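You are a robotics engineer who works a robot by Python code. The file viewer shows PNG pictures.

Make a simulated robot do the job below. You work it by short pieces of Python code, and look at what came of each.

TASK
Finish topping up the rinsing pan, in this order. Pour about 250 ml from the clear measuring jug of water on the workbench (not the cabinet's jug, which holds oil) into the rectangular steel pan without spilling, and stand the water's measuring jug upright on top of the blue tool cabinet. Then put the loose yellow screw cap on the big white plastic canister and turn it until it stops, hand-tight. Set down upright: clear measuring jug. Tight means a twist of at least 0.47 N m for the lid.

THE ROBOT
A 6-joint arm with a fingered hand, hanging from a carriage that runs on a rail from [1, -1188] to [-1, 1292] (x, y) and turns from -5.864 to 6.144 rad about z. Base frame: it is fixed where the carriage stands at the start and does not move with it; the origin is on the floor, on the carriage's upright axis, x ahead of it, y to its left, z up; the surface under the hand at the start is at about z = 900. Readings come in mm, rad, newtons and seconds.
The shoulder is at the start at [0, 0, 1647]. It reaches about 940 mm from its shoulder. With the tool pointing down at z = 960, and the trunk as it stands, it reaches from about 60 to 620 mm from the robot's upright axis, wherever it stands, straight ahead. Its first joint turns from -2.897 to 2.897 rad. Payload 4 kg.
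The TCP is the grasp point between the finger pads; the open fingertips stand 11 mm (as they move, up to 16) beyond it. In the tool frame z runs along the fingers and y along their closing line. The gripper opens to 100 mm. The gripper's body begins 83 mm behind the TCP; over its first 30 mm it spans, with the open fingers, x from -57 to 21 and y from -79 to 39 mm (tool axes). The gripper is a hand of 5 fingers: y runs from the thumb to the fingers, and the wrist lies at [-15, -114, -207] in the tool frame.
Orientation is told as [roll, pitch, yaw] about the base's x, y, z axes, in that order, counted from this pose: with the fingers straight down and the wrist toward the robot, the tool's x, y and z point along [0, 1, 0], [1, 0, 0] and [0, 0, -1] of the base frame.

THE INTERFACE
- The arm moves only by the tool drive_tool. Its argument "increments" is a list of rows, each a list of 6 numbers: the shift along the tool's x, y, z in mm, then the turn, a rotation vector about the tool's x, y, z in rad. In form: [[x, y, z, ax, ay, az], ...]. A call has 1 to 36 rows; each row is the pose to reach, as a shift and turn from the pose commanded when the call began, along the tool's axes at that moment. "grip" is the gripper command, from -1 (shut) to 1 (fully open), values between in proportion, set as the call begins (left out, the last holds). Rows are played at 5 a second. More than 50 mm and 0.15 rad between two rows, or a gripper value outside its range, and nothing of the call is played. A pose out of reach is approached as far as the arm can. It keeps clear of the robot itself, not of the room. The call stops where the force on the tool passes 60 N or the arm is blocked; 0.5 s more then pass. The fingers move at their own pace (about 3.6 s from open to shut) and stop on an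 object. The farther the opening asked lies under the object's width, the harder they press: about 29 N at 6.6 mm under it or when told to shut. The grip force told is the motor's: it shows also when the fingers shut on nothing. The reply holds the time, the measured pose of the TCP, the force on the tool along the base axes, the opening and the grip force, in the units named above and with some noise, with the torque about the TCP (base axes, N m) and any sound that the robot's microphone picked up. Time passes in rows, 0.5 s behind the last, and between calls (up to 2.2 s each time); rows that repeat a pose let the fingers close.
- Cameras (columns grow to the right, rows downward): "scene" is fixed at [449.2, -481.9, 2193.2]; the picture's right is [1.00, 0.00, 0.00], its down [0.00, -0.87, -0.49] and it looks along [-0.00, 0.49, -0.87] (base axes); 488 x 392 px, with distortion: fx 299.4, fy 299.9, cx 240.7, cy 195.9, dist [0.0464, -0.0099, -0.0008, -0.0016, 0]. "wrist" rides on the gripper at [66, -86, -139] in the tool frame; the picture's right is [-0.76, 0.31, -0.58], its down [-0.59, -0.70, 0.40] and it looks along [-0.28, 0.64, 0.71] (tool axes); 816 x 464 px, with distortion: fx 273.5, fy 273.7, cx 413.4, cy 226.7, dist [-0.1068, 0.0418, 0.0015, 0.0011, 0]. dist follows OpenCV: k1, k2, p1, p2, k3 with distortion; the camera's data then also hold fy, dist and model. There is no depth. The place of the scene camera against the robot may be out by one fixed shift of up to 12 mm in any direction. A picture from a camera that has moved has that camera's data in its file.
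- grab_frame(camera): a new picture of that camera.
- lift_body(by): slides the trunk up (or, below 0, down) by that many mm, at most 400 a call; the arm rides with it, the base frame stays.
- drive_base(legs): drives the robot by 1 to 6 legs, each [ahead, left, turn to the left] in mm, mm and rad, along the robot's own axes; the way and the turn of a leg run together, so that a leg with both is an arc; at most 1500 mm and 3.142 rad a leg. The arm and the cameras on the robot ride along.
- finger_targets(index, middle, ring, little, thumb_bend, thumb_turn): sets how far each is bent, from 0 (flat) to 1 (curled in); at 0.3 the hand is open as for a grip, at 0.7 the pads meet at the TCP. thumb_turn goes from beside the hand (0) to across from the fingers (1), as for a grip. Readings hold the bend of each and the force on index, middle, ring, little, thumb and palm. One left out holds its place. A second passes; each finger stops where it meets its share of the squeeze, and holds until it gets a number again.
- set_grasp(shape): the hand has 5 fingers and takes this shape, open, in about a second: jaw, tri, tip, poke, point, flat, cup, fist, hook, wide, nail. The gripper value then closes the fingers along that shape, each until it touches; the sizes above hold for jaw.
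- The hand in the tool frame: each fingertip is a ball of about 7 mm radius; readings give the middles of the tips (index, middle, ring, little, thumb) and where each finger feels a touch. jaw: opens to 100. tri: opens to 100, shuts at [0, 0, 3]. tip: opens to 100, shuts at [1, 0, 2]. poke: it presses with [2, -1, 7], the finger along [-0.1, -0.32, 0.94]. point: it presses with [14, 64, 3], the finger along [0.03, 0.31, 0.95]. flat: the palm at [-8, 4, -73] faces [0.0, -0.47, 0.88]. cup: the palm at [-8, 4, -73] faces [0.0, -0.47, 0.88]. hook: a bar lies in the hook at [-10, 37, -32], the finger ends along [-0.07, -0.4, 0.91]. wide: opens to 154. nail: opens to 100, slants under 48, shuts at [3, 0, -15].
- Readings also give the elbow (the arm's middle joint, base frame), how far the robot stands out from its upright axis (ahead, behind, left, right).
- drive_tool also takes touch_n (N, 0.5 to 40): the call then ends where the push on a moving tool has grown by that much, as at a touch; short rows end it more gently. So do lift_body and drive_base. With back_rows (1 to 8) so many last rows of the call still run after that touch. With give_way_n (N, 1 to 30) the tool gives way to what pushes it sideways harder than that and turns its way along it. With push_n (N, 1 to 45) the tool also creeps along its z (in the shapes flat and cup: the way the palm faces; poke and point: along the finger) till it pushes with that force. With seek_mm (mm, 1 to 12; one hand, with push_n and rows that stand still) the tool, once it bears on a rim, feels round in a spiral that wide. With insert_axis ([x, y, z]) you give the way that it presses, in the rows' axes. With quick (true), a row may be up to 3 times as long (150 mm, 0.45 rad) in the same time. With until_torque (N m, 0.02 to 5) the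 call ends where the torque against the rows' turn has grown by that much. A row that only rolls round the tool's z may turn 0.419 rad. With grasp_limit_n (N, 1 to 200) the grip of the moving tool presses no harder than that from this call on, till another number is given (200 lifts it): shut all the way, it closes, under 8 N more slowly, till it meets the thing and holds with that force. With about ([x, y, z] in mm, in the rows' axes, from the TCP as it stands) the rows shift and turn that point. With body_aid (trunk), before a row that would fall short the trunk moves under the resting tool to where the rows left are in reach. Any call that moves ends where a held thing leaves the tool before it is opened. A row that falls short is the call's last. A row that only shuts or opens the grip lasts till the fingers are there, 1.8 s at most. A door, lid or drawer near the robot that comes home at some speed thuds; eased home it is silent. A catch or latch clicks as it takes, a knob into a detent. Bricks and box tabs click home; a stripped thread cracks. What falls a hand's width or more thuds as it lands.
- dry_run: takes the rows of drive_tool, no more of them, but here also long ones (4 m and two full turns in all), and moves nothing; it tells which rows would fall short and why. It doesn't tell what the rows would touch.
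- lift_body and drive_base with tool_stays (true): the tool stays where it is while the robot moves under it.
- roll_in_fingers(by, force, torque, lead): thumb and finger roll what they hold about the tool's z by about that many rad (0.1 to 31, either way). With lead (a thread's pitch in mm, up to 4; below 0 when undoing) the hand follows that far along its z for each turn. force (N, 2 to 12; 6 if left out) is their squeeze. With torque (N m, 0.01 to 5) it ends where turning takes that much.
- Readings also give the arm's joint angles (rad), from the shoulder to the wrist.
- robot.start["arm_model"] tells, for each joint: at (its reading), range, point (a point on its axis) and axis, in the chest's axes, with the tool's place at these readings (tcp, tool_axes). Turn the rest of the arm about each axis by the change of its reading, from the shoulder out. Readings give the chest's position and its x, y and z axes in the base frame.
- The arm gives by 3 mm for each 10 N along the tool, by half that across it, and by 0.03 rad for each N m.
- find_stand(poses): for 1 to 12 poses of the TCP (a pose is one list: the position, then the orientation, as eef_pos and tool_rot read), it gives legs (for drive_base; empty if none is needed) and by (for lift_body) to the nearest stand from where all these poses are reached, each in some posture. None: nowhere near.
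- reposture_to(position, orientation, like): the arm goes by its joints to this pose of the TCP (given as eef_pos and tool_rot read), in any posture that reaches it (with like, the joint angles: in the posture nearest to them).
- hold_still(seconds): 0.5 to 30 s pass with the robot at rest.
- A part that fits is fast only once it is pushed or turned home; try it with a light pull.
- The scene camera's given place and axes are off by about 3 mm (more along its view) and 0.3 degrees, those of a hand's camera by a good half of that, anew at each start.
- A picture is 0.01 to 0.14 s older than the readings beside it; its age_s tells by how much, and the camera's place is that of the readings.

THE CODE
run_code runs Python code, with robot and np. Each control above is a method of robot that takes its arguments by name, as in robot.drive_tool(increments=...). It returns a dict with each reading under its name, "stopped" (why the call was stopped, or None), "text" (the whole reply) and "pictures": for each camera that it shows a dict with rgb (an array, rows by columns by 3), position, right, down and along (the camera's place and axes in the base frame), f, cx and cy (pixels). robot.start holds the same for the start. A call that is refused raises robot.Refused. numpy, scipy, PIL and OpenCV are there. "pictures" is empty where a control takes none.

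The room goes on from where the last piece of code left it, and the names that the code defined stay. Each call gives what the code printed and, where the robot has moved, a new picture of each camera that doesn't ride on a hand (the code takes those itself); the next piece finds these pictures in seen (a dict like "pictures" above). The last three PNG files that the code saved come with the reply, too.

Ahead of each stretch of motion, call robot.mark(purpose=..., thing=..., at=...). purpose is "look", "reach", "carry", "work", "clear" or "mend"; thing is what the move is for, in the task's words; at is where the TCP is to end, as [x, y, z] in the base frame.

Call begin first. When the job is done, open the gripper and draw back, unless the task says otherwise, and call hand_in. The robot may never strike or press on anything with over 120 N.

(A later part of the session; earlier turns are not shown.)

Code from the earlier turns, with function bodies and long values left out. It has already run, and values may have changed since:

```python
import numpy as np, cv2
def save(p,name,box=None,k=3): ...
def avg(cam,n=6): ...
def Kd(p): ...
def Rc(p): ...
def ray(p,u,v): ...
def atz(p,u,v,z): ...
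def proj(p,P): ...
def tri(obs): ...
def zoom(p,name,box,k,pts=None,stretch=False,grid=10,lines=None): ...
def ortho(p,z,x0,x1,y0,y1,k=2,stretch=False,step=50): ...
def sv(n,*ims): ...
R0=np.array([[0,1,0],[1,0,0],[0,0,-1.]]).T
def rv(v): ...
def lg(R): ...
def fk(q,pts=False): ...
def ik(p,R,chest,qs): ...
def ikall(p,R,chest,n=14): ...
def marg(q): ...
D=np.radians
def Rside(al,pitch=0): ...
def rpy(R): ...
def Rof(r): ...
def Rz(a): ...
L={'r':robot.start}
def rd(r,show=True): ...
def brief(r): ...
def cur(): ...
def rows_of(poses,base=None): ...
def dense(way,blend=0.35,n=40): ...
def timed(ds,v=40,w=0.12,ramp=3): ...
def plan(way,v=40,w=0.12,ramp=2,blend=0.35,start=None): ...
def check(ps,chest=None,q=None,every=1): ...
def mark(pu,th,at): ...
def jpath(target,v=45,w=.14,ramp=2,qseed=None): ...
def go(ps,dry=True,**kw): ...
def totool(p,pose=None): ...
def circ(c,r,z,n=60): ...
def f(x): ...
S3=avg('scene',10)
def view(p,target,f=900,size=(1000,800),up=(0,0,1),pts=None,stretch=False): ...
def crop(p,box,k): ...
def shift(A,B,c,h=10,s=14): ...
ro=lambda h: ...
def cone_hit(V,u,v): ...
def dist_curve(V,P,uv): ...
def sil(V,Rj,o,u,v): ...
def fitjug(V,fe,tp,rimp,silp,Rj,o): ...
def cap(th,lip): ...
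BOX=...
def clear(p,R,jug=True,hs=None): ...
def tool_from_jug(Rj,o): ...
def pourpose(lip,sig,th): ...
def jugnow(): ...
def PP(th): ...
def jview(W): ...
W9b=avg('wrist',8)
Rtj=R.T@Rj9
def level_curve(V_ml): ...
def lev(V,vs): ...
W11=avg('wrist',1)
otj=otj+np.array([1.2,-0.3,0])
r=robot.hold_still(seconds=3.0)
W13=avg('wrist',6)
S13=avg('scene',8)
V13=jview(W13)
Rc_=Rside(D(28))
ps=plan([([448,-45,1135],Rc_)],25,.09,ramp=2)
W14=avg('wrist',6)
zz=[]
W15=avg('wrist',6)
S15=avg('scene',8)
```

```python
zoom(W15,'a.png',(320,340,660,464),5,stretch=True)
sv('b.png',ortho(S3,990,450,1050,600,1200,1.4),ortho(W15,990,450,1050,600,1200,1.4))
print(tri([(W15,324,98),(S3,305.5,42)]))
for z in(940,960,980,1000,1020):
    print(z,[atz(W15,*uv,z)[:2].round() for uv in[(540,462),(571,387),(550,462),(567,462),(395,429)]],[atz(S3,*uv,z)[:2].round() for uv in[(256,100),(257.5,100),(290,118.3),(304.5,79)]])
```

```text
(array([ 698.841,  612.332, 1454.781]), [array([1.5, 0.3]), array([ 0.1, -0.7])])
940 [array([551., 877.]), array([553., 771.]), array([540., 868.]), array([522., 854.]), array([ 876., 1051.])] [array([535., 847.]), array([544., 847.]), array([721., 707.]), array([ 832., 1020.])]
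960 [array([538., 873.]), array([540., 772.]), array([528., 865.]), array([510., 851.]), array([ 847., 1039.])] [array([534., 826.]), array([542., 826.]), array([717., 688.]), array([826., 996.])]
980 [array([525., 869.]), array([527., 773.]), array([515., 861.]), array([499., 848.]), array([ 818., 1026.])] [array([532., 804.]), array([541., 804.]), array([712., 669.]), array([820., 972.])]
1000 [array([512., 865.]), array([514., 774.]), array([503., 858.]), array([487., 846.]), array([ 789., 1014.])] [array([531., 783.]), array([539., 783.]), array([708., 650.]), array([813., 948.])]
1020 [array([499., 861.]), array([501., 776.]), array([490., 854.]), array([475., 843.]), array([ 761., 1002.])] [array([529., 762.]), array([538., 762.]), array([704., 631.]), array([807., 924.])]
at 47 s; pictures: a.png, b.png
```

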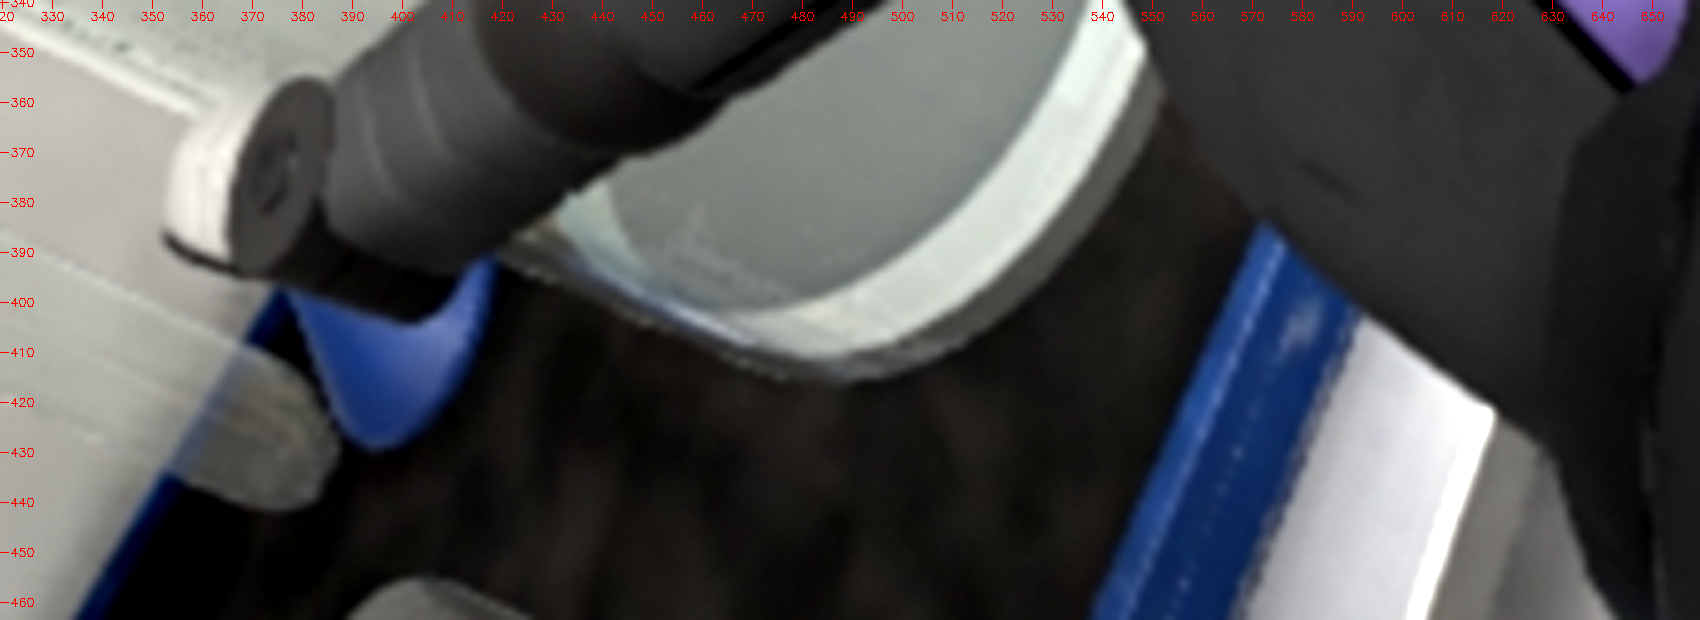

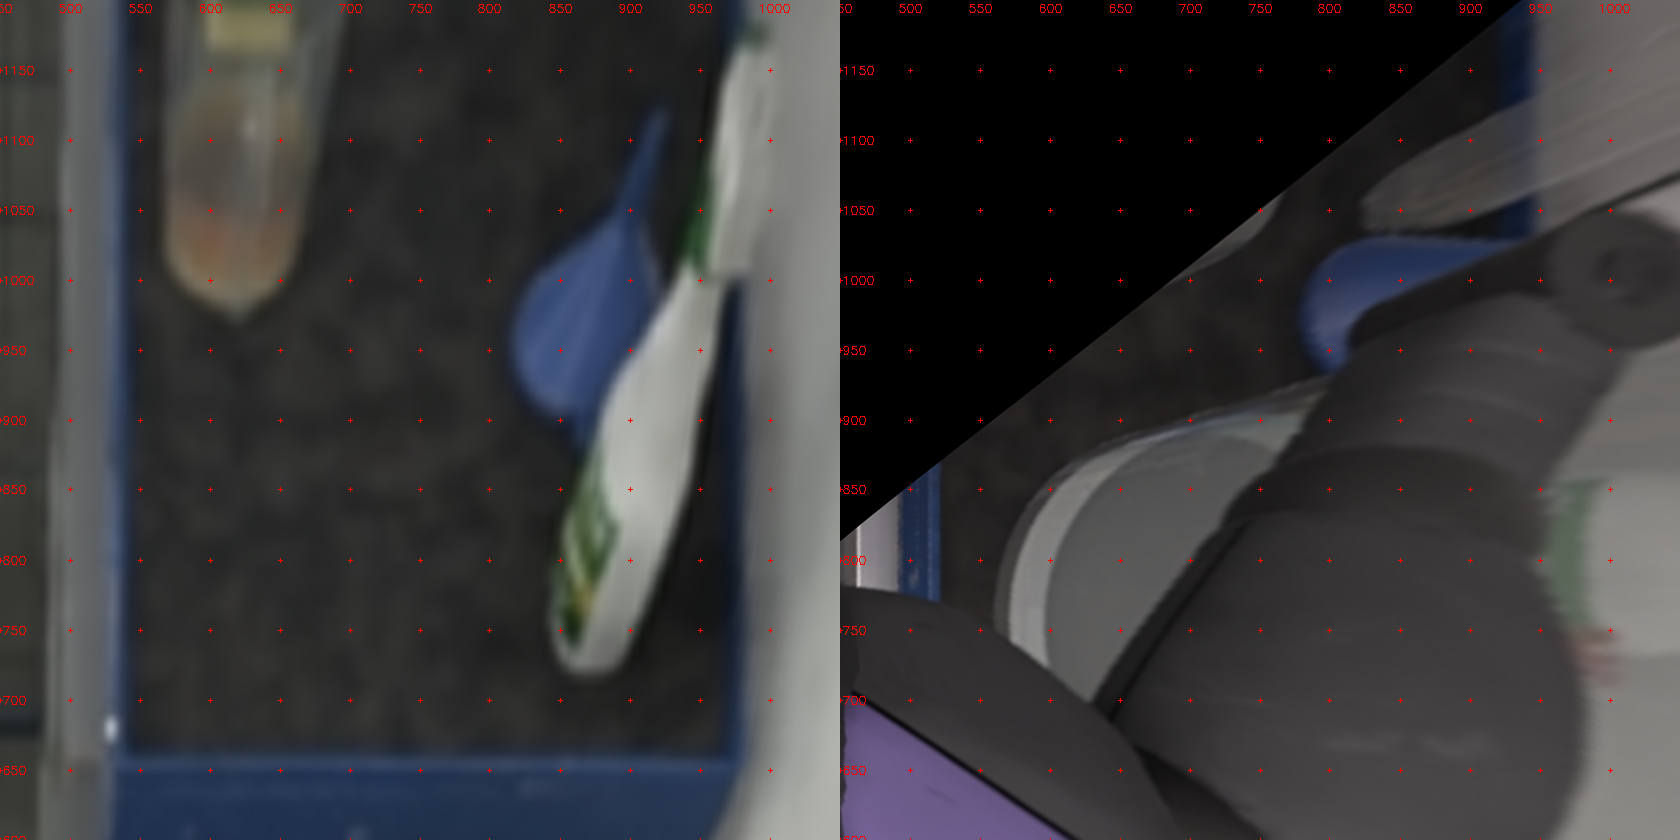

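```python
Rp=Rside(D(28),D(-4.2)); Rp=Rp@rv([0,0,-0.012]); Rj=Rp@Rtj; print(Rj[:,2])
pp=np.array([638,830,957+2.])-Rp@otj; print(pp)
ps=plan([(pp+[-25,-5,75],Rp),(pp+[0,0,18],Rp)],42,.1,ramp=3,blend=.9); check(ps+[(pp-[0,0,15],Rp)],every=4)
mark('carry','clear measuring jug',pp)
go(ps)
p,R=cur()
go([(np.r_[pp[:2],p[2]-3*(i+1)],Rp) for i in range(11)],touch_n=2.5)
W16=avg('wrist',6);S16=avg('scene',8); print(shift(W9b,W16,(402,272),14),jugnow())
save(W16,'a.png',k=2); zoom(S16,'b.png',(200,25,350,145),8)
```

```text
[0.035 0.017 0.999]
[ 642.839  833.443 1033.84 ]
0 [ 454.  784. 1280.] [ 0.22 -0.33  0.    2.37 -0.05 -0.46  1.6 ] 0.0 0.19 el [ -86.  853. 1149.] j5 [ 149.  802. 1228.] j6 [ 218.  791. 1263.]
4 [ 540.  807. 1190.] [ 0.04 -0.16  0.    1.92  0.13 -0.15  1.57] 0.0 0.64 el [ -23.  836. 1140.] j5 [ 229.  826. 1151.] j6 [ 304.  813. 1166.]
8 [ 630.  831. 1078.] [-0.04  0.13  0.    1.24  0.21  0.26  1.65] 0.0 1.2 el [  83.  838. 1149.] j5 [ 320.  848. 1062.] j6 [ 396.  835. 1047.]
11 [ 643.  833. 1019.] [-0.05  0.27  0.    0.85  0.24  0.51  1.71] 0.0 0.82 el [ 131.  842. 1164.] j5 [ 339.  853. 1021.] j6 [408. 838. 987.]
{'t': 49.8, 'stopped': None, 'eef_pos': [642.6, 835.1, 1051.8], 'tool_rot': [1.642, -0.012, -1.084], 'force': [-0.1, 0.4, -2.8], 'torque': [-0.02, 0.0, 0.0], 'width': 105.9, 'gripper_force': 28.6, 'finger forces': [30.6, 14.9, 0.0, 1.3, 43.9, 0.1], 'joint angles': [-0.068, 0.197, 0.0, 1.059, 0.229, 0.37, 1.676], 'chest position': [-2.0, 835.0, 1512.1]} {'touch': [[7.6, 51.9, -31.7], [-11.9, 52.2, 1.6], None, [-44.1, 41.9, -35.9], [1.5, -55.3, -5.3]], "joints allow a turn about the tool's z of": [1.396, -0.524]}
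{'t': 51.8, 'stopped': "stopped in row 8: the force on the tool changed by as much as was asked; the commanded pose now lies on the row's line, as far along as the tool got", 'eef_pos': [642.6, 831.8, 1034.6], 'tool_rot': [1.64, -0.012, -1.084], 'force': [0.7, 0.6, -1.8], 'torque': [-0.02, 0.0, 0.01], 'width': 105.9, 'gripper_force': 29.5, 'finger forces': [31.1, 14.8, 0.1, 1.2, 43.7, 0.0], 'joint angles': [-0.061, 0.225, 0.0, 0.967, 0.229, 0.433, 1.686], 'chest position': [-2.0, 835.0, 1512.1]} {'touch': [[9.6, 51.7, -31.0], [-12.1, 52.1, 1.9], None, [-43.6, 42.0, -34.7], [2.6, -56.5, -5.5]], "joints allow a turn about the tool's z of": [1.396, -0.349], 'stopped in row 8': "the force on the tool changed by as much as was asked; the commanded pose now lies on the row's line, as far along as the tool got"}
(array([-2.  , -1.25]), 0.81) {'tilt': np.float64(2.45), 'side': np.float64(-2.02), 'lip': array([ 631.9,  757.3, 1106.1]), 'base': array([637.5, 828.2, 959.8])}
at 52 s; pictures: scene, a.png, b.png
```

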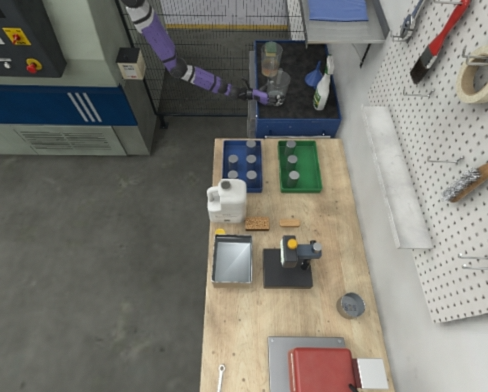

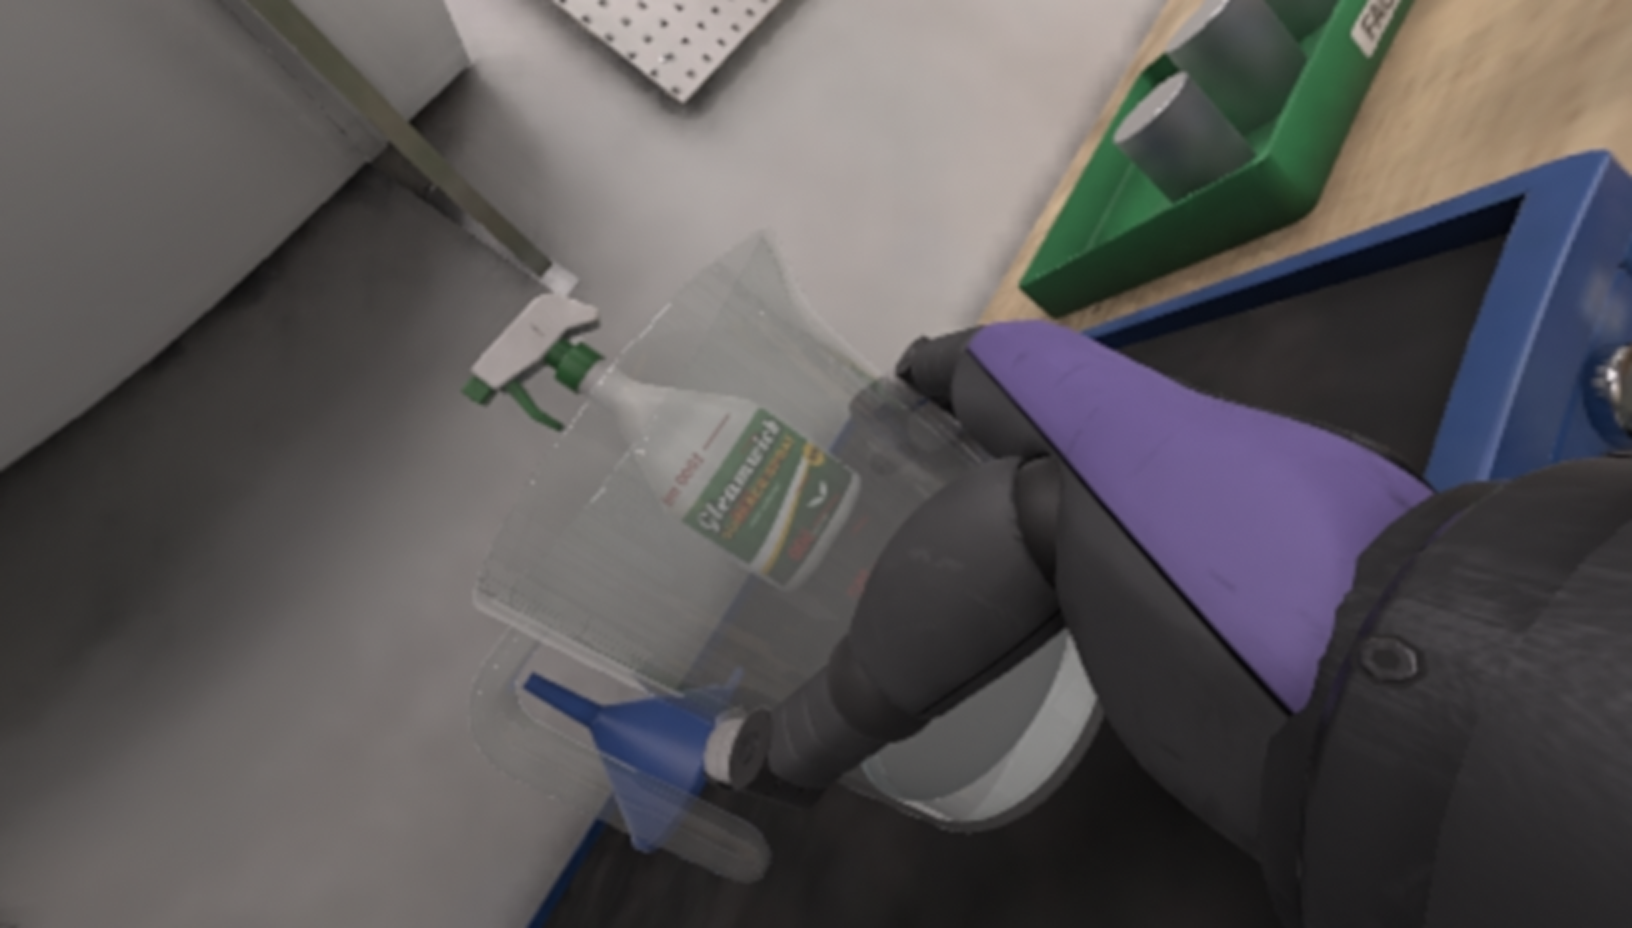

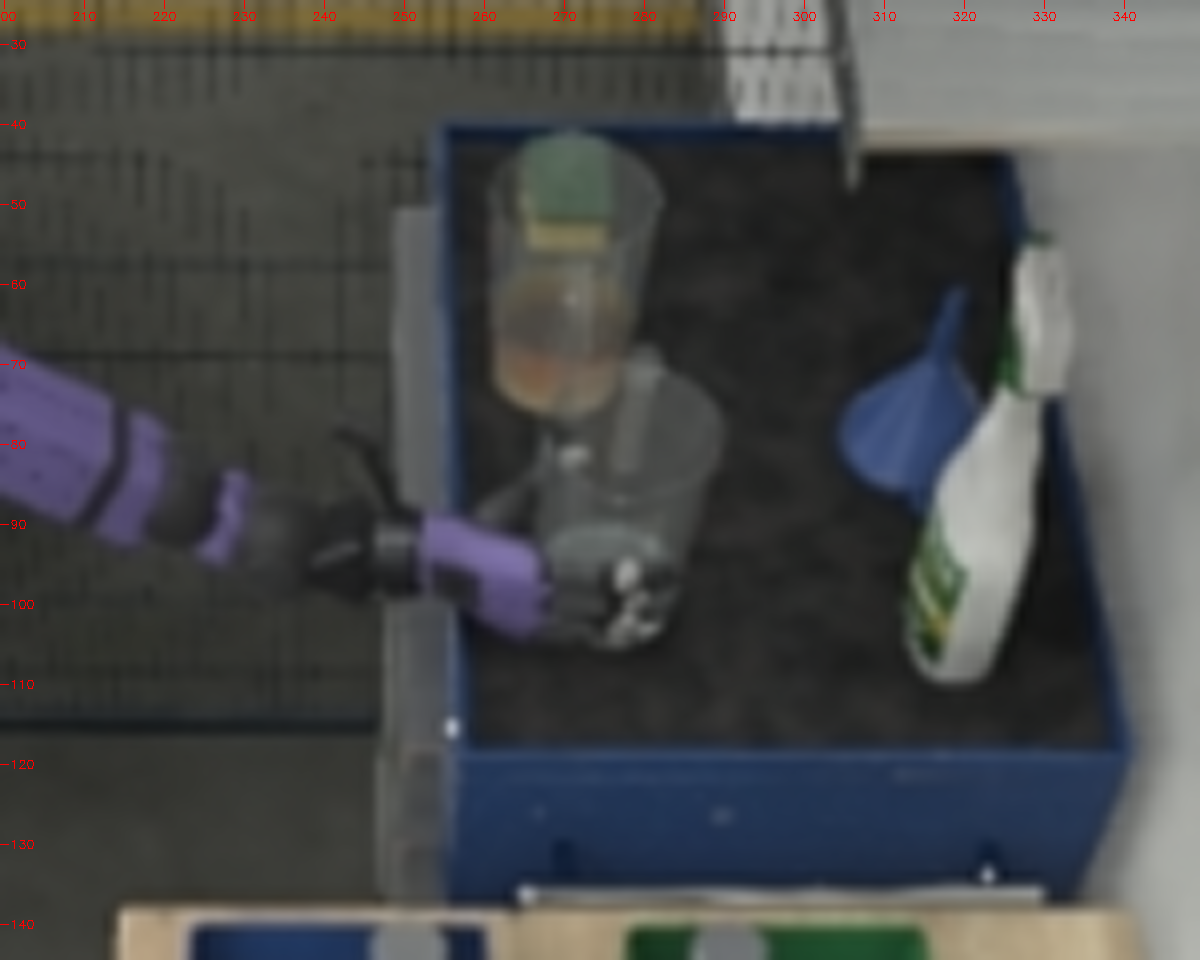

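```python
print(tri([(W16,803,76),(S3,255.7,118.5)]))
for z in(955,960,965,970):
    print(z,atz(W16,762,98,z),atz(W16,714,236,z),atz(W15,538,462,z),atz(W15,571.5,386,z),atz(W16,754,117,z),atz(W16,600,146,z),atz(W16,600,160,z))
print('funnel',tri([(W16,321,424),(W15,394,429)]),[ (z,atz(W16,393,294,z),atz(W16,429,243,z),atz(S3,317,109.7,z)) for z in(950,960)])
sv('a.png',ortho(S3,957,500,1050,650,1150,1.4),ortho(W16,957,500,1050,650,1150,1.4))
```

```text
(array([527.756, 676.888, 969.862]), [array([-2.8,  0.9]), array([-0.1,  0. ])])
955 [541.988 662.37  955.   ] [541.368 748.556 955.   ] [544.005 875.998 955.   ] [543.085 770.17  955.   ] [541.951 675.427 955.   ] [628.148 654.314 955.   ] [621.891 672.433 955.   ]
960 [539.498 669.072 960.   ] [538.901 752.044 960.   ] [540.722 874.994 960.   ] [539.814 770.499 960.   ] [539.462 681.641 960.   ] [622.445 661.316 960.   ] [616.422 678.759 960.   ]
965 [537.007 675.773 965.   ] [536.434 755.532 965.   ] [537.439 873.99  965.   ] [536.543 770.828 965.   ] [536.973 687.856 965.   ] [616.742 668.318 965.   ] [610.952 685.085 965.   ]
970 [534.517 682.474 970.   ] [533.967 759.02  970.   ] [534.156 872.986 970.   ] [533.271 771.157 970.   ] [534.484 694.07  970.   ] [611.04  675.319 970.   ] [605.483 691.412 970.   ]
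funnel (array([ 847.422, 1038.638,  962.431]), [array([-0.3,  1.1]), array([ 0. , -0.6])]) [(950, array([922.302, 847.801, 950.   ]), array([901.446, 745.777, 950.   ]), array([874.663, 760.634, 950.   ])), (960, array([890.159, 847.391, 960.   ]), array([870.803, 752.701, 960.   ]), array([871.241, 750.64 , 960.   ]))]
at 52 s; pictures: a.png
```

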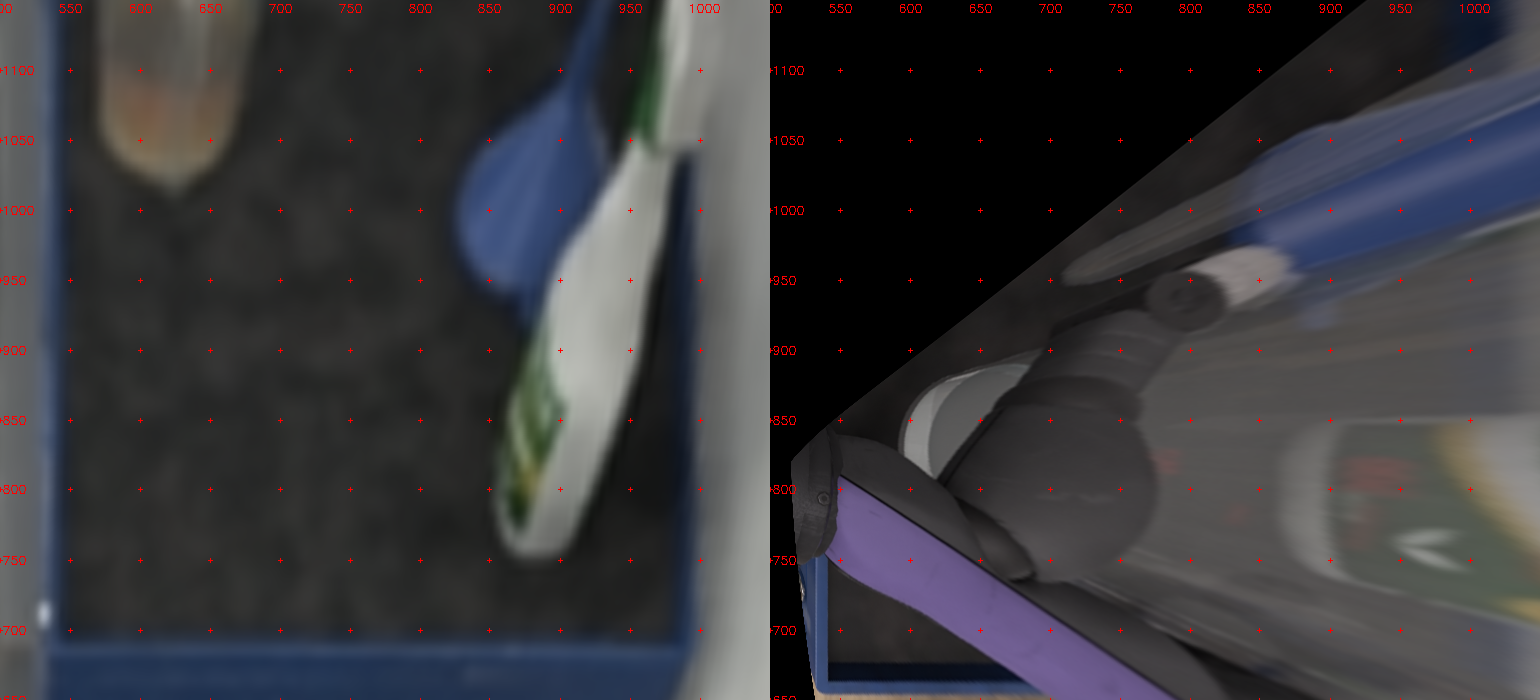

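```python
p,R=cur(); zh=np.r_[R[:2,2],0]; zh/=np.linalg.norm(zh)
end=p-zh*135+[0,0,60]
ps=[(p,R)]*4+plan([(p-zh*60+[0,0,18],R),(end,R)],25,.1,ramp=3,blend=.6)
mark('clear','clear measuring jug',end)
go(ps,grip=1)
W17=avg('wrist',8);S17=avg('scene',8)
save(W17,'a.png',k=2); V17=view(W17,[638,830,1020],1400,(1100,1000),stretch=True); sv('b.png',V17['rgb'])
```

```text
{'t': 56.1, 'stopped': None, 'eef_pos': [522.8, 769.4, 1092.2], 'tool_rot': [1.645, -0.013, -1.083], 'force': [-0.2, 0.7, -0.4], 'torque': [0.03, 0.01, -0.01], 'width': 153.3, 'gripper_force': 0.1, 'finger forces': [0.0, 0.0, 0.0, 0.0, 0.1, 0.0], 'joint angles': [0.211, -0.166, 0.0, 1.607, -0.066, 0.197, 1.597], 'chest position': [-1.8, 835.1, 1512.1]} {"joints allow a turn about the tool's z of": [1.222, -0.873]}
at 56 s; pictures: scene, a.png, b.png
```

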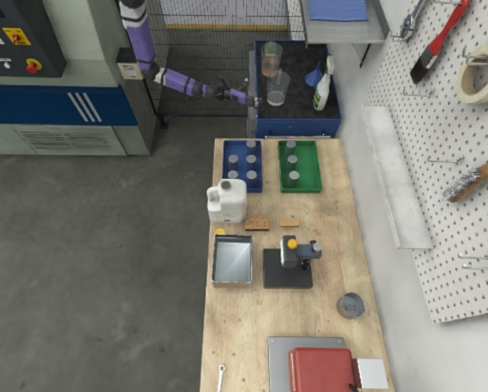

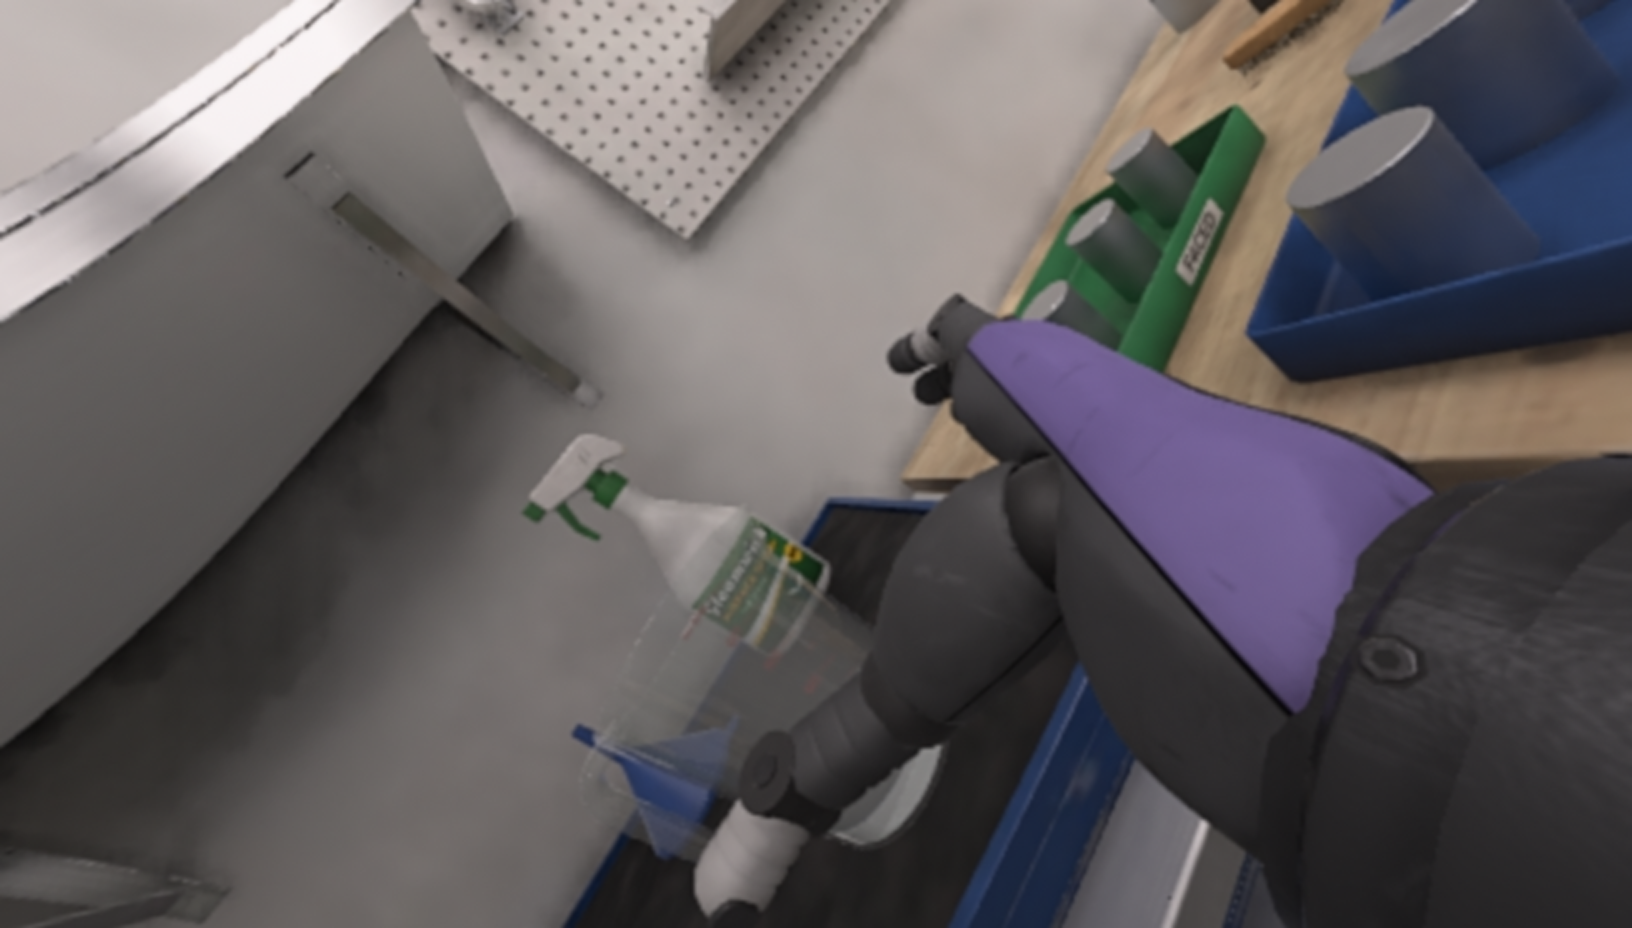

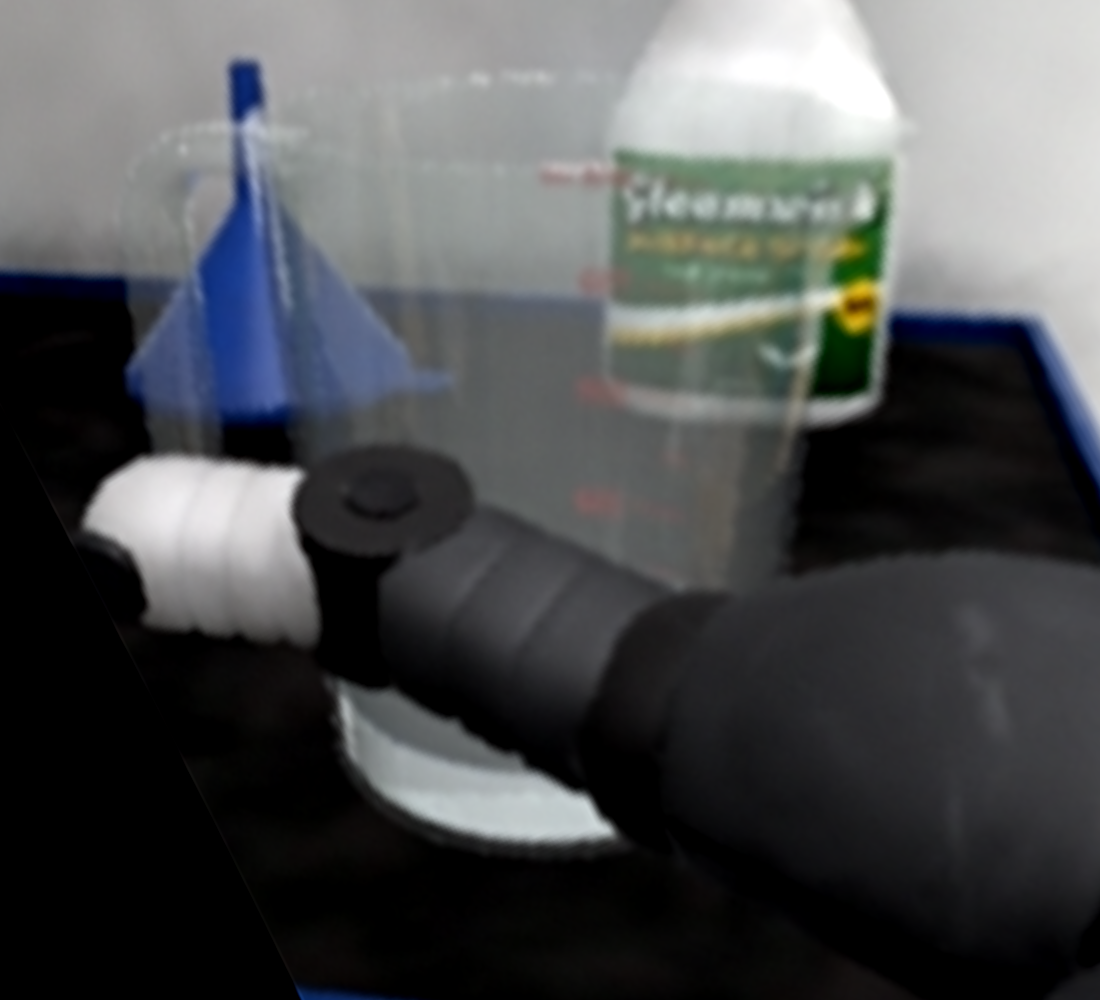

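```python
def chain(*pts,n=4):
    pts=np.array(pts,float); return np.concatenate([np.linspace(a,b,n) for a,b in zip(pts,pts[1:])])
def handm(w=40):
    H=[chain((11,25,-76,11),(9,50+w/8,-35,10),(8,w+5,-15,9),(8,w,2,8)),chain((-9,27,-74,11),(-9,50+w/8,-33,10),(-9,w+5,-13,9),(-9,w,4,8)),
       chain((-29,25,-75,11),(-28,58,-37,10),(-28,59,-18,9),(-28,58,0,8)),chain((-47,17,-80,11),(-46,48,-53,10),(-43,54,-21,8)),
       chain((0,-32,-85,16),(0,-40,-60,16),(0,-45-w/4,-25,10),(0,-w-1,3,9))]
    for x in(8,-10,-28,-43): H.append(chain((x,12,-82,14),(x,-15,-97,14),(x*.9,-45,-106,18)))
    H+=[chain((-15,-60,-135,33),(-15,-85,-168,34),(-15,-114,-207,40)),chain((66,-88,-143,16),(20,-70,-135,10))]
    return np.concatenate(H)
BOX.pop('can',None); BOX.update(canA=((355,90,900),(468,202,1118)),canB=((303,90,900),(360,202,1045)),canH=((305,128,900),(360,165,1120)),neck=((365,124,1100),(410,169,1156)))
def Rtop(yaw,roll=0,pitch=0): return Rz(D(yaw))@R0@rv([0,-D(roll),0])@rv([D(pitch),0,0])
print(Rtop(0,20))
cp=np.array([352.5,32,914.])
for roll in(0,10,20,30):
    for yaw in(-20,-10,0,10,20,30,40,50):
        c=clear(cp,Rtop(yaw,roll),False,handm()); print(roll,yaw,{k:v for k,v in c.items() if v<25})
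```

```text
[[ 0.     1.     0.   ]
 [ 0.94   0.    -0.342]
 [-0.342  0.    -0.94 ]]
0 -20 {'panL': -14, 'panF': -14, 'bench': 2, 'canB': 0, 'canH': -2}
0 -10 {'panL': -10, 'panF': -14, 'bench': 2, 'canB': 10, 'canH': 15}
0 0 {'panL': -9, 'panF': -13, 'bench': 2, 'canB': 20}
0 10 {'panL': -8, 'panF': -14, 'bench': 2}
0 20 {'panL': -7, 'panF': -14, 'bench': 2, 'canA': 20}
0 30 {'panL': -6, 'panF': -14, 'bench': 2, 'canA': 12}
0 40 {'panL': -5, 'panF': -14, 'bench': 2, 'canA': 5, 'canB': 19}
0 50 {'panL': -8, 'panF': -10, 'bench': 2, 'canA': 0, 'canB': 11}
10 -20 {'panL': 1, 'panF': -11, 'bench': 2, 'canA': 15, 'canB': -13, 'canH': -11}
10 -10 {'panL': 0, 'panF': -10, 'bench': 2, 'canA': 19, 'canB': 2, 'canH': 7}
10 0 {'panL': 1, 'panF': -10, 'bench': 2, 'canA': 21, 'canB': 14, 'canH': 24}
10 10 {'panL': 0, 'panF': -4, 'bench': 2, 'canA': 18, 'canB': 20}
10 20 {'panL': -1, 'panF': -3, 'bench': 2, 'canA': 15, 'canB': 16}
10 30 {'panL': -1, 'panF': -2, 'bench': 2, 'canA': 7, 'canB': 13}
10 40 {'panL': -1, 'panF': -2, 'bench': 2, 'canA': 1, 'canB': 9}
10 50 {'panL': -2, 'panF': -3, 'bench': 2, 'canA': -3, 'canB': 3}
20 -20 {'panL': 17, 'panF': -10, 'bench': 1, 'canA': 0, 'canB': -25, 'canH': -14}
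20 -10 {'panL': 17, 'panF': -9, 'bench': 1, 'canA': 4, 'canB': -16, 'canH': 1}
20 0 {'panL': 17, 'panF': -5, 'bench': 1, 'canA': 6, 'canB': -5, 'canH': 20}
20 10 {'panL': 16, 'panF': 4, 'bench': 1, 'canA': 6, 'canB': 5}
20 20 {'panL': 12, 'panF': 12, 'bench': 1, 'canA': 4, 'canB': 4}
20 30 {'panL': 8, 'panF': 8, 'bench': 1, 'canA': 2, 'canB': 3}
20 40 {'panL': 3, 'panF': 3, 'bench': 1, 'canA': -3, 'canB': 1}
20 50 {'panL': -3, 'panF': -4, 'bench': 1, 'canA': -7, 'canB': -3}
30 -20 {'panF': -8, 'bench': 0, 'canA': -13, 'canB': -33, 'canH': -25}
30 -10 {'panF': -7, 'bench': 0, 'canA': -9, 'canB': -32, 'canH': -9}
30 0 {'panF': 1, 'bench': 0, 'canA': -6, 'canB': -21, 'canH': 8}
30 10 {'panL': 24, 'panF': 11, 'bench': 0, 'canA': -5, 'canB': -9, 'canH': 23}
30 20 {'panL': 17, 'panF': 16, 'bench': 0, 'canA': -6, 'canB': -6}
30 30 {'panL': 10, 'panF': 9, 'bench': 0, 'canA': -4, 'canB': -6}
30 40 {'panL': 3, 'panF': 2, 'bench': 0, 'canA': -6, 'canB': -5}
30 50 {'panL': -3, 'panF': -4, 'bench': 0, 'canA': -10, 'canB': -7}
at 56 s; pictures: none, as the robot has not moved
```

```python
def yawrange(P,roll,ch,y0=None,m=.05):
    az=np.degrees(np.arctan2(P[1]-ch[1],P[0]-ch[0])); q=None
    for y in sorted(range(-90,91,10),key=lambda y:abs(y-az-roll)):
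        qq,e=ik(P,Rtop(y,roll),ch,np.array([-D(az),0,0,1.7,0,-1,-D(roll)]))
        if e<.5 and marg(qq)>m: q=qq;break
    if q is None: return None
    out=[]
    for s in(-5,5):
        yy=y;qq=q
        while abs(yy)<170:
            q2,e=ik(P,Rtop(yy+s,roll),ch,qq)
            if e>.5 or marg(q2)<m or abs(q2-qq).max()>.7: break
            yy+=s;qq=q2
        out.append(yy)
    return out
nk=np.array([387,146,1160.])
for cy in(0,150):
  for cz in(1647,1512):
    ch=np.array([0,cy,cz])
    print(cy,cz,'cap',{r:yawrange(cp,r,ch) for r in(20,)},'neck',{r:yawrange(nk,r,ch) for r in(30,20,0,-30,-50,-70)})
```

```text
0 1647 cap {20: [-70, 130]} neck {30: [30, 80], 20: [25, 65], 0: [20, 30], -30: [-40, 10], -50: [-60, 5], -70: [-65, 0]}
0 1512 cap {20: [-10, 70]} neck {30: [30, 80], 20: [20, 70], 0: [-5, 40], -30: [-45, 10], -50: [-30, -30], -70: [-60, -10]}
150 1647 cap {20: [-85, 100]} neck {30: [10, 55], 20: [5, 40], 0: [0, 10], -30: [-60, -15], -50: [-75, -20], -70: [-80, -25]}
150 1512 cap {20: [-35, 50]} neck {30: [10, 60], 20: [0, 50], 0: [-25, 20], -30: [-35, -10], -50: [-50, -40], -70: [-75, -35]}
at 56 s; pictures: none, as the robot has not moved
```

```python
import time;t0=time.time()
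for cy in(-400,-300,-200,-100,350,500):
  for cz in(1647,1512):
    ch=np.array([0,cy,cz])
    print(cy,cz,'cap',{r:yawrange(cp,r,ch) for r in(17,)},'neck',{r:yawrange(nk,r,ch) for r in(35,17,0,-30,-60)})
print(time.time()-t0)
```

```text
-400 1647 cap {17: [45, 100]} neck {35: [45, 150], 17: [20, 130], 0: [-5, 105], -30: [-40, 65], -60: [-45, 40]}
-400 1512 cap {17: [0, 145]} neck {35: [30, 135], 17: [35, 75], 0: [25, 50], -30: [-15, 75], -60: [-45, 55]}
-300 1647 cap {17: [10, 120]} neck {35: [20, 140], 17: [15, 125], 0: [0, 125], -30: [-35, 80], -60: [-55, 50]}
-300 1512 cap {17: [0, 125]} neck {35: [70, 85], 17: [70, 70], 0: [10, 65], -30: [15, 30], -60: [-40, 40]}
-200 1647 cap {17: [-20, 130]} neck {35: [40, 120], 17: [30, 95], 0: [10, 75], -30: [-30, 50], -60: [-55, 40]}
-200 1512 cap {17: [5, 105]} neck {35: [80, 80], 17: [35, 95], 0: [10, 70], -30: [10, 10], -60: [-40, 25]}
-100 1647 cap {17: [-50, 135]} neck {35: [40, 100], 17: [30, 75], 0: [15, 50], -30: [-35, 30], -60: [-55, 20]}
-100 1512 cap {17: [0, 85]} neck {35: [45, 70], 17: [25, 80], 0: [5, 55], -30: [-5, 25], -60: [-45, 5]}
350 1647 cap {17: [-80, 40]} neck {35: [-20, 40], 17: [-25, 15], 0: [-45, -15], -30: [-90, -35], -60: [-115, -40]}
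350 1512 cap {17: [-80, 40]} neck {35: [-15, 10], 17: [-30, 20], 0: [-55, -5], -30: [-90, -40], -60: [-100, -55]}
500 1647 cap {17: None} neck {35: [-45, 35], 17: [-55, 15], 0: [-75, -10], -30: [-115, -35], -60: [-135, -45]}
500 1512 cap {17: [-95, 30]} neck {35: None, 17: [-50, 10], 0: [-75, -10], -30: [-80, -80], -60: [-125, -60]}
11.647888660430908
at 56 s; pictures: none, as the robot has not moved
```

```python
ch=np.array([0,-285,1647.])
print(yawrange(cp,17,ch),yawrange(nk,17,ch),yawrange(nk,0,ch))
p,R=cur(); Rt=Rside(D(35))
q=check([(np.array([490,800,1150.]),Rt)])
for cy in(110,0,-100,-200,-285): q=check([(np.array([490,75,1285.]),Rt)],[0,cy,1647],q)
ps=plan([([352,32,1215],Rtop(25,17))],45,.14,start=(np.array([490,75,1285.]),Rt)); q=check(ps,ch,q,2); print([min(clear(*x,False,handm(50)).values()) for x in ps])
q=check([(np.array([352,32,z]),Rtop(20,17)) for z in(1150,1050,980,914)],ch,q)
q=check([(np.array([352,32,1100]),Rtop(20,17)),(np.array([352,32,1190]),Rtop(50,17))]+[(nk,Rtop(y,17)) for y in(80,110,90,70,50,30,15)],ch,q)
```

```text
[5, 120] [20, 120] [5, 105]
0 [ 490.  800. 1150.] [ 0.31 -0.27  0.    1.93 -0.28 -0.08  1.59] 0.0 0.64 el [ -63.  855. 1145.] j5 [ 177.  777. 1129.] j6 [ 255.  775. 1135.]
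0 [ 490.   75. 1285.] [ 0.31 -0.28  0.    1.93 -0.28 -0.08  1.59] 0.0 0.63 el [ -63.  130. 1280.] j5 [ 177.   52. 1264.] j6 [ 255.   50. 1270.]
0 [ 490.   75. 1285.] [-0.29 -0.28  0.    1.94  0.33 -0.08  1.54] 0.0 0.63 el [ -64.  -19. 1280.] j5 [ 177.   53. 1264.] j6 [ 255.   50. 1270.]
0 [ 490.   75. 1285.] [-0.71 -0.15  0.    1.83  0.75 -0.08  1.5 ] 0.0 0.72 el [ -14. -112. 1274.] j5 [ 177.   53. 1264.] j6 [ 255.   50. 1270.]
0 [ 490.   75. 1285.] [-0.96  0.05  0.    1.62  1.   -0.05  1.49] 0.0 0.47 el [  32. -154. 1278.] j5 [ 177.   53. 1266.] j6 [ 255.   50. 1270.]
0 [ 490.   75. 1285.] [-1.09  0.26  0.    1.35  1.12 -0.02  1.54] 0.0 0.34 el [  60. -170. 1297.] j5 [ 177.   53. 1269.] j6 [ 255.   50. 1270.]
0 [ 487.   74. 1284.] [-1.08  0.23  0.    1.39  1.1  -0.03  1.49] 0.0 0.36 el [  57. -177. 1295.] j5 [ 174.   45. 1270.] j6 [ 252.   44. 1272.]
2 [ 473.   70. 1276.] [-1.06  0.13  0.    1.57  1.   -0.14  1.22] 0.0 0.46 el [  42. -209. 1284.] j5 [ 164.   12. 1280.] j6 [ 242.   16. 1286.]
4 [ 455.   64. 1267.] [-1.04  0.05  0.    1.74  0.91 -0.3   0.92] 0.0 0.56 el [  29. -236. 1278.] j5 [ 157.  -19. 1297.] j6 [ 234.  -10. 1307.]
6 [ 438.   59. 1259.] [-1.02  0.01  0.    1.86  0.87 -0.48  0.63] 0.0 0.6 el [  23. -249. 1276.] j5 [ 154.  -37. 1316.] j6 [ 230.  -27. 1332.]
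8 [ 421.   54. 1250.] [-1.01  0.02  0.    1.95  0.91 -0.67  0.31] 0.0 0.56 el [  23. -248. 1277.] j5 [ 153.  -40. 1338.] j6 [ 229.  -35. 1357.]
10 [ 404.   48. 1241.] [-1.03  0.07  0.    1.99  1.06 -0.83 -0.07] 0.0 0.41 el [  32. -232. 1279.] j5 [ 154.  -27. 1362.] j6 [ 229.  -32. 1380.]
12 [ 387.   43. 1233.] [-1.07  0.16  0.    1.98  1.34 -0.94 -0.56] 0.0 0.13 el [  46. -200. 1287.] j5 [ 157.    2. 1390.] j6 [ 231.  -21. 1399.]
13 [ 378.   40. 1228.] [-1.09  0.21  0.    1.96  1.47 -0.97 -0.8 ] 2.7 0.0 el [  53. -185. 1291.] j5 [ 159.   17. 1400.] j6 [ 231.  -14. 1404.]
14 [ 369.   37. 1224.] [-1.09  0.2   0.    1.94  1.47 -0.98 -0.9 ] 14.3 0.0 el [  51. -186. 1291.] j5 [ 158.   18. 1395.] j6 [ 230.  -12. 1399.]
15 [ 361.   35. 1219.] [-1.1   0.2   0.    1.92  1.47 -0.99 -1.  ] 26.3 0.0 el [  50. -187. 1290.] j5 [ 155.   20. 1389.] j6 [ 228.   -9. 1393.]
16 [ 355.   33. 1216.] [-1.11  0.19  0.    1.91  1.47 -0.99 -1.07] 34.2 0.0 el [  49. -188. 1290.] j5 [ 153.   22. 1385.] j6 [ 226.   -7. 1389.]
17 [ 352.   32. 1215.] [-1.11  0.19  0.    1.9   1.47 -0.99 -1.1 ] 38.0 0.0 el [  48. -188. 1290.] j5 [ 152.   22. 1382.] j6 [ 225.   -6. 1386.]
[101, 108, 108, 99, 92, 87, 84, 83, 83, 85, 89, 94, 100, 96, 88, 82, 78, 76]
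0 [ 352   32 1150] [-1.14  0.23  0.    1.67  1.47 -0.94 -0.91] 15.5 0.0 el [  50. -176. 1294.] j5 [ 155.   49. 1339.] j6 [ 229.   24. 1341.]
1 [ 352   32 1050] [-1.13  0.19  0.    1.38  1.16 -0.87 -0.47] 0.0 0.31 el [  45. -188. 1290.] j5 [ 151.   38. 1252.] j6 [ 229.   36. 1252.]
2 [352  32 980] [-1.11  0.2   0.    1.13  0.91 -0.74 -0.17] 0.0 0.55 el [  49. -186. 1291.] j5 [ 153.   22. 1194.] j6 [ 229.   36. 1182.]
3 [352  32 914] [-1.09  0.29  0.    0.75  0.74 -0.54  0.08] 0.0 0.72 el [  67. -158. 1303.] j5 [ 159.   17. 1145.] j6 [ 229.   36. 1116.]
0 [ 352   32 1100] [-1.15  0.23  0.    1.52  1.38 -0.92 -0.73] 0.0 0.09 el [  49. -176. 1294.] j5 [ 153.   54. 1300.] j6 [ 229.   36. 1302.]
1 [ 352   32 1190] [-1.03  0.16  0.    1.95  1.3  -1.23 -1.34] 0.0 0.16 el [  49. -203. 1286.] j5 [ 169.   -2. 1382.] j6 [ 243.  -26. 1392.]
2 [ 387.  146. 1160.] [-0.71  0.29  0.    1.59 -0.52 -1.15 -0.24] 0.0 0.86 el [ 108. -192. 1302.] j5 [ 298.  -30. 1342.] j6 [ 322.   41. 1362.]
3 [ 387.  146. 1160.] [-0.52  0.5   0.    1.29 -1.29 -0.96 -0.14] 0.0 0.18 el [ 184. -179. 1340.] j5 [ 402.  -53. 1358.] j6 [ 383.   23. 1362.]
4 [ 387.  146. 1160.] [-0.62  0.35  0.    1.51 -0.87 -1.09 -0.12] 0.0 0.59 el [ 133. -190. 1312.] j5 [ 336.  -45. 1348.] j6 [ 341.   32. 1362.]
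5 [ 387.  146. 1160.] [-0.83  0.26  0.    1.62 -0.03 -1.18 -0.46] 0.0 0.83 el [  89. -187. 1298.] j5 [ 256.   -2. 1339.] j6 [ 304.   54. 1362.]
6 [ 387.  146. 1160.] [-1.06  0.35  0.    1.52  0.84 -1.1  -0.81] 0.0 0.63 el [  80. -144. 1311.] j5 [ 203.   73. 1347.] j6 [ 278.   88. 1362.]
7 [ 387.  146. 1160.] [-1.15  0.5   0.    1.29  1.26 -0.96 -0.8 ] 0.0 0.2 el [  85.  -92. 1339.] j5 [ 187.  138. 1357.] j6 [ 265.  129. 1362.]
8 [ 387.  146. 1160.] [-1.18  0.63  0.    1.05  1.43 -0.89 -0.65] 0.0 0.04 el [  94.  -54. 1370.] j5 [ 189.  180. 1361.] j6 [ 265.  161. 1362.]
at 56 s; pictures: none, as the robot has not moved
```

```python
mark('reach','yellow screw cap',[490,75,1285])
go(plan([([490,775,1150.],Rt)],35,.1,ramp=1))
brief(robot.lift_body(by=135))
assert L['r']['eef_pos'][2]>1275
brief(robot.drive_base(legs=[[0,-700,0]]))
W18=avg('wrist',4)
dy=-285-L['r']['chest position'][1]
brief(robot.drive_base(legs=[[0,float(dy),0]],tool_stays=True))
rd(robot.set_grasp(shape='tri'))
W19=avg('wrist',4);S19=avg('scene',8)
save(W19,'a.png',k=2)
```

```text
{'t': 57.2, 'stopped': None, 'eef_pos': [490.7, 773.5, 1151.2], 'tool_rot': [1.573, 0.0, -0.955], 'force': [0.3, 0.2, 0.5], 'torque': [0.0, 0.02, 0.01], 'width': 153.3, 'gripper_force': 0.1, 'finger forces': [0.0, 0.0, 0.1, 0.0, 0.0, 0.0], 'joint angles': [0.428, -0.246, 0.0, 1.909, -0.41, -0.082, 1.607], 'chest position': [-1.9, 835.1, 1512.1]} {"joints allow a turn about the tool's z of": [0.873, -1.222]}
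{'t': 59.4, 'stopped': None, 'eef_pos': [491.3, 774.0, 1285.3], 'tool_rot': [1.573, -0.002, -0.955], 'force': [-0.1, 0.7, -0.5], 'torque': [0.0, 0.01, -0.03], 'width': 153.3, 'gripper_force': 0.0, 'finger forces': [0.0, 0.0, 0.1, 0.0, 0.0, 0.1], 'joint angles': [0.426, -0.246, 0.0, 1.908, -0.408, -0.079, 1.606], 'chest position': [-1.6, 836.1, 1647.3]} {}
{'t': 63.1, 'stopped': None, 'eef_pos': [491.5, 86.2, 1285.2], 'tool_rot': [1.573, -0.002, -0.955], 'force': [-0.9, -0.4, -1.1], 'torque': [-0.01, 0.01, 0.0], 'width': 153.3, 'gripper_force': 0.1, 'finger forces': [0.1, 0.0, 0.0, 0.1, 0.0, 0.0], 'joint angles': [0.428, -0.246, 0.0, 1.908, -0.41, -0.079, 1.606], 'chest position': [-0.8, 146.5, 1647.4]} {}
{'t': 72.2, 'stopped': None, 'eef_pos': [486.8, 86.0, 1284.5], 'tool_rot': [1.576, -0.003, -0.947], 'force': [0.3, 0.0, -0.3], 'torque': [-0.01, 0.0, 0.0], 'width': 153.3, 'gripper_force': 0.1, 'finger forces': [0.0, 0.0, 0.0, 0.1, 0.1, 0.0], 'joint angles': [-1.11, 0.284, 0.0, 1.307, 1.129, -0.005, 1.552], 'chest position': [0.8, -288.7, 1647.0]} {}
t: 73.1
eef_pos: [486.8, 86.2, 1284.6]
tool_rot: [1.572, -0.002, -0.949]
force: [-0.7, 0.0, -0.7]
torque: [0.0, -0.01, 0.02]
width: 99.8
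gripper_force: 0.1
shape: tri
bend: [0.3, 0.29, 0.91, 0.9, 0.17, 1.0]
finger forces: [0.0, 0.0, 0.0, 0.0, 0.1, 0.0]
fingertips: [[9.3, 56.6, -0.3], [-9.2, 59.3, 3.4], [-24.2, -15.2, -37.4], [-35.0, -11.8, -39.6], [1.4, -57.5, 4.8]]
joint angles: [-1.11, 0.284, 0.0, 1.307, 1.129, -0.005, 1.552]
elbow: [60.9, -161.5, 1299.9]
trunk travel left (down, up): [-600.0, 0.0]
robot x, y, heading: [-2.6, -289.2, -0.003]
stands out: [533.0, 95.0, 439.0, 95.0]
chest position: [0.8, -288.6, 1647.0]
chest axes: [[1.0, -0.0047, 0.0], [0.0047, 1.0, 0.0], [0.0, 0.0, 1.0]]
at 73 s; pictures: scene, a.png
```

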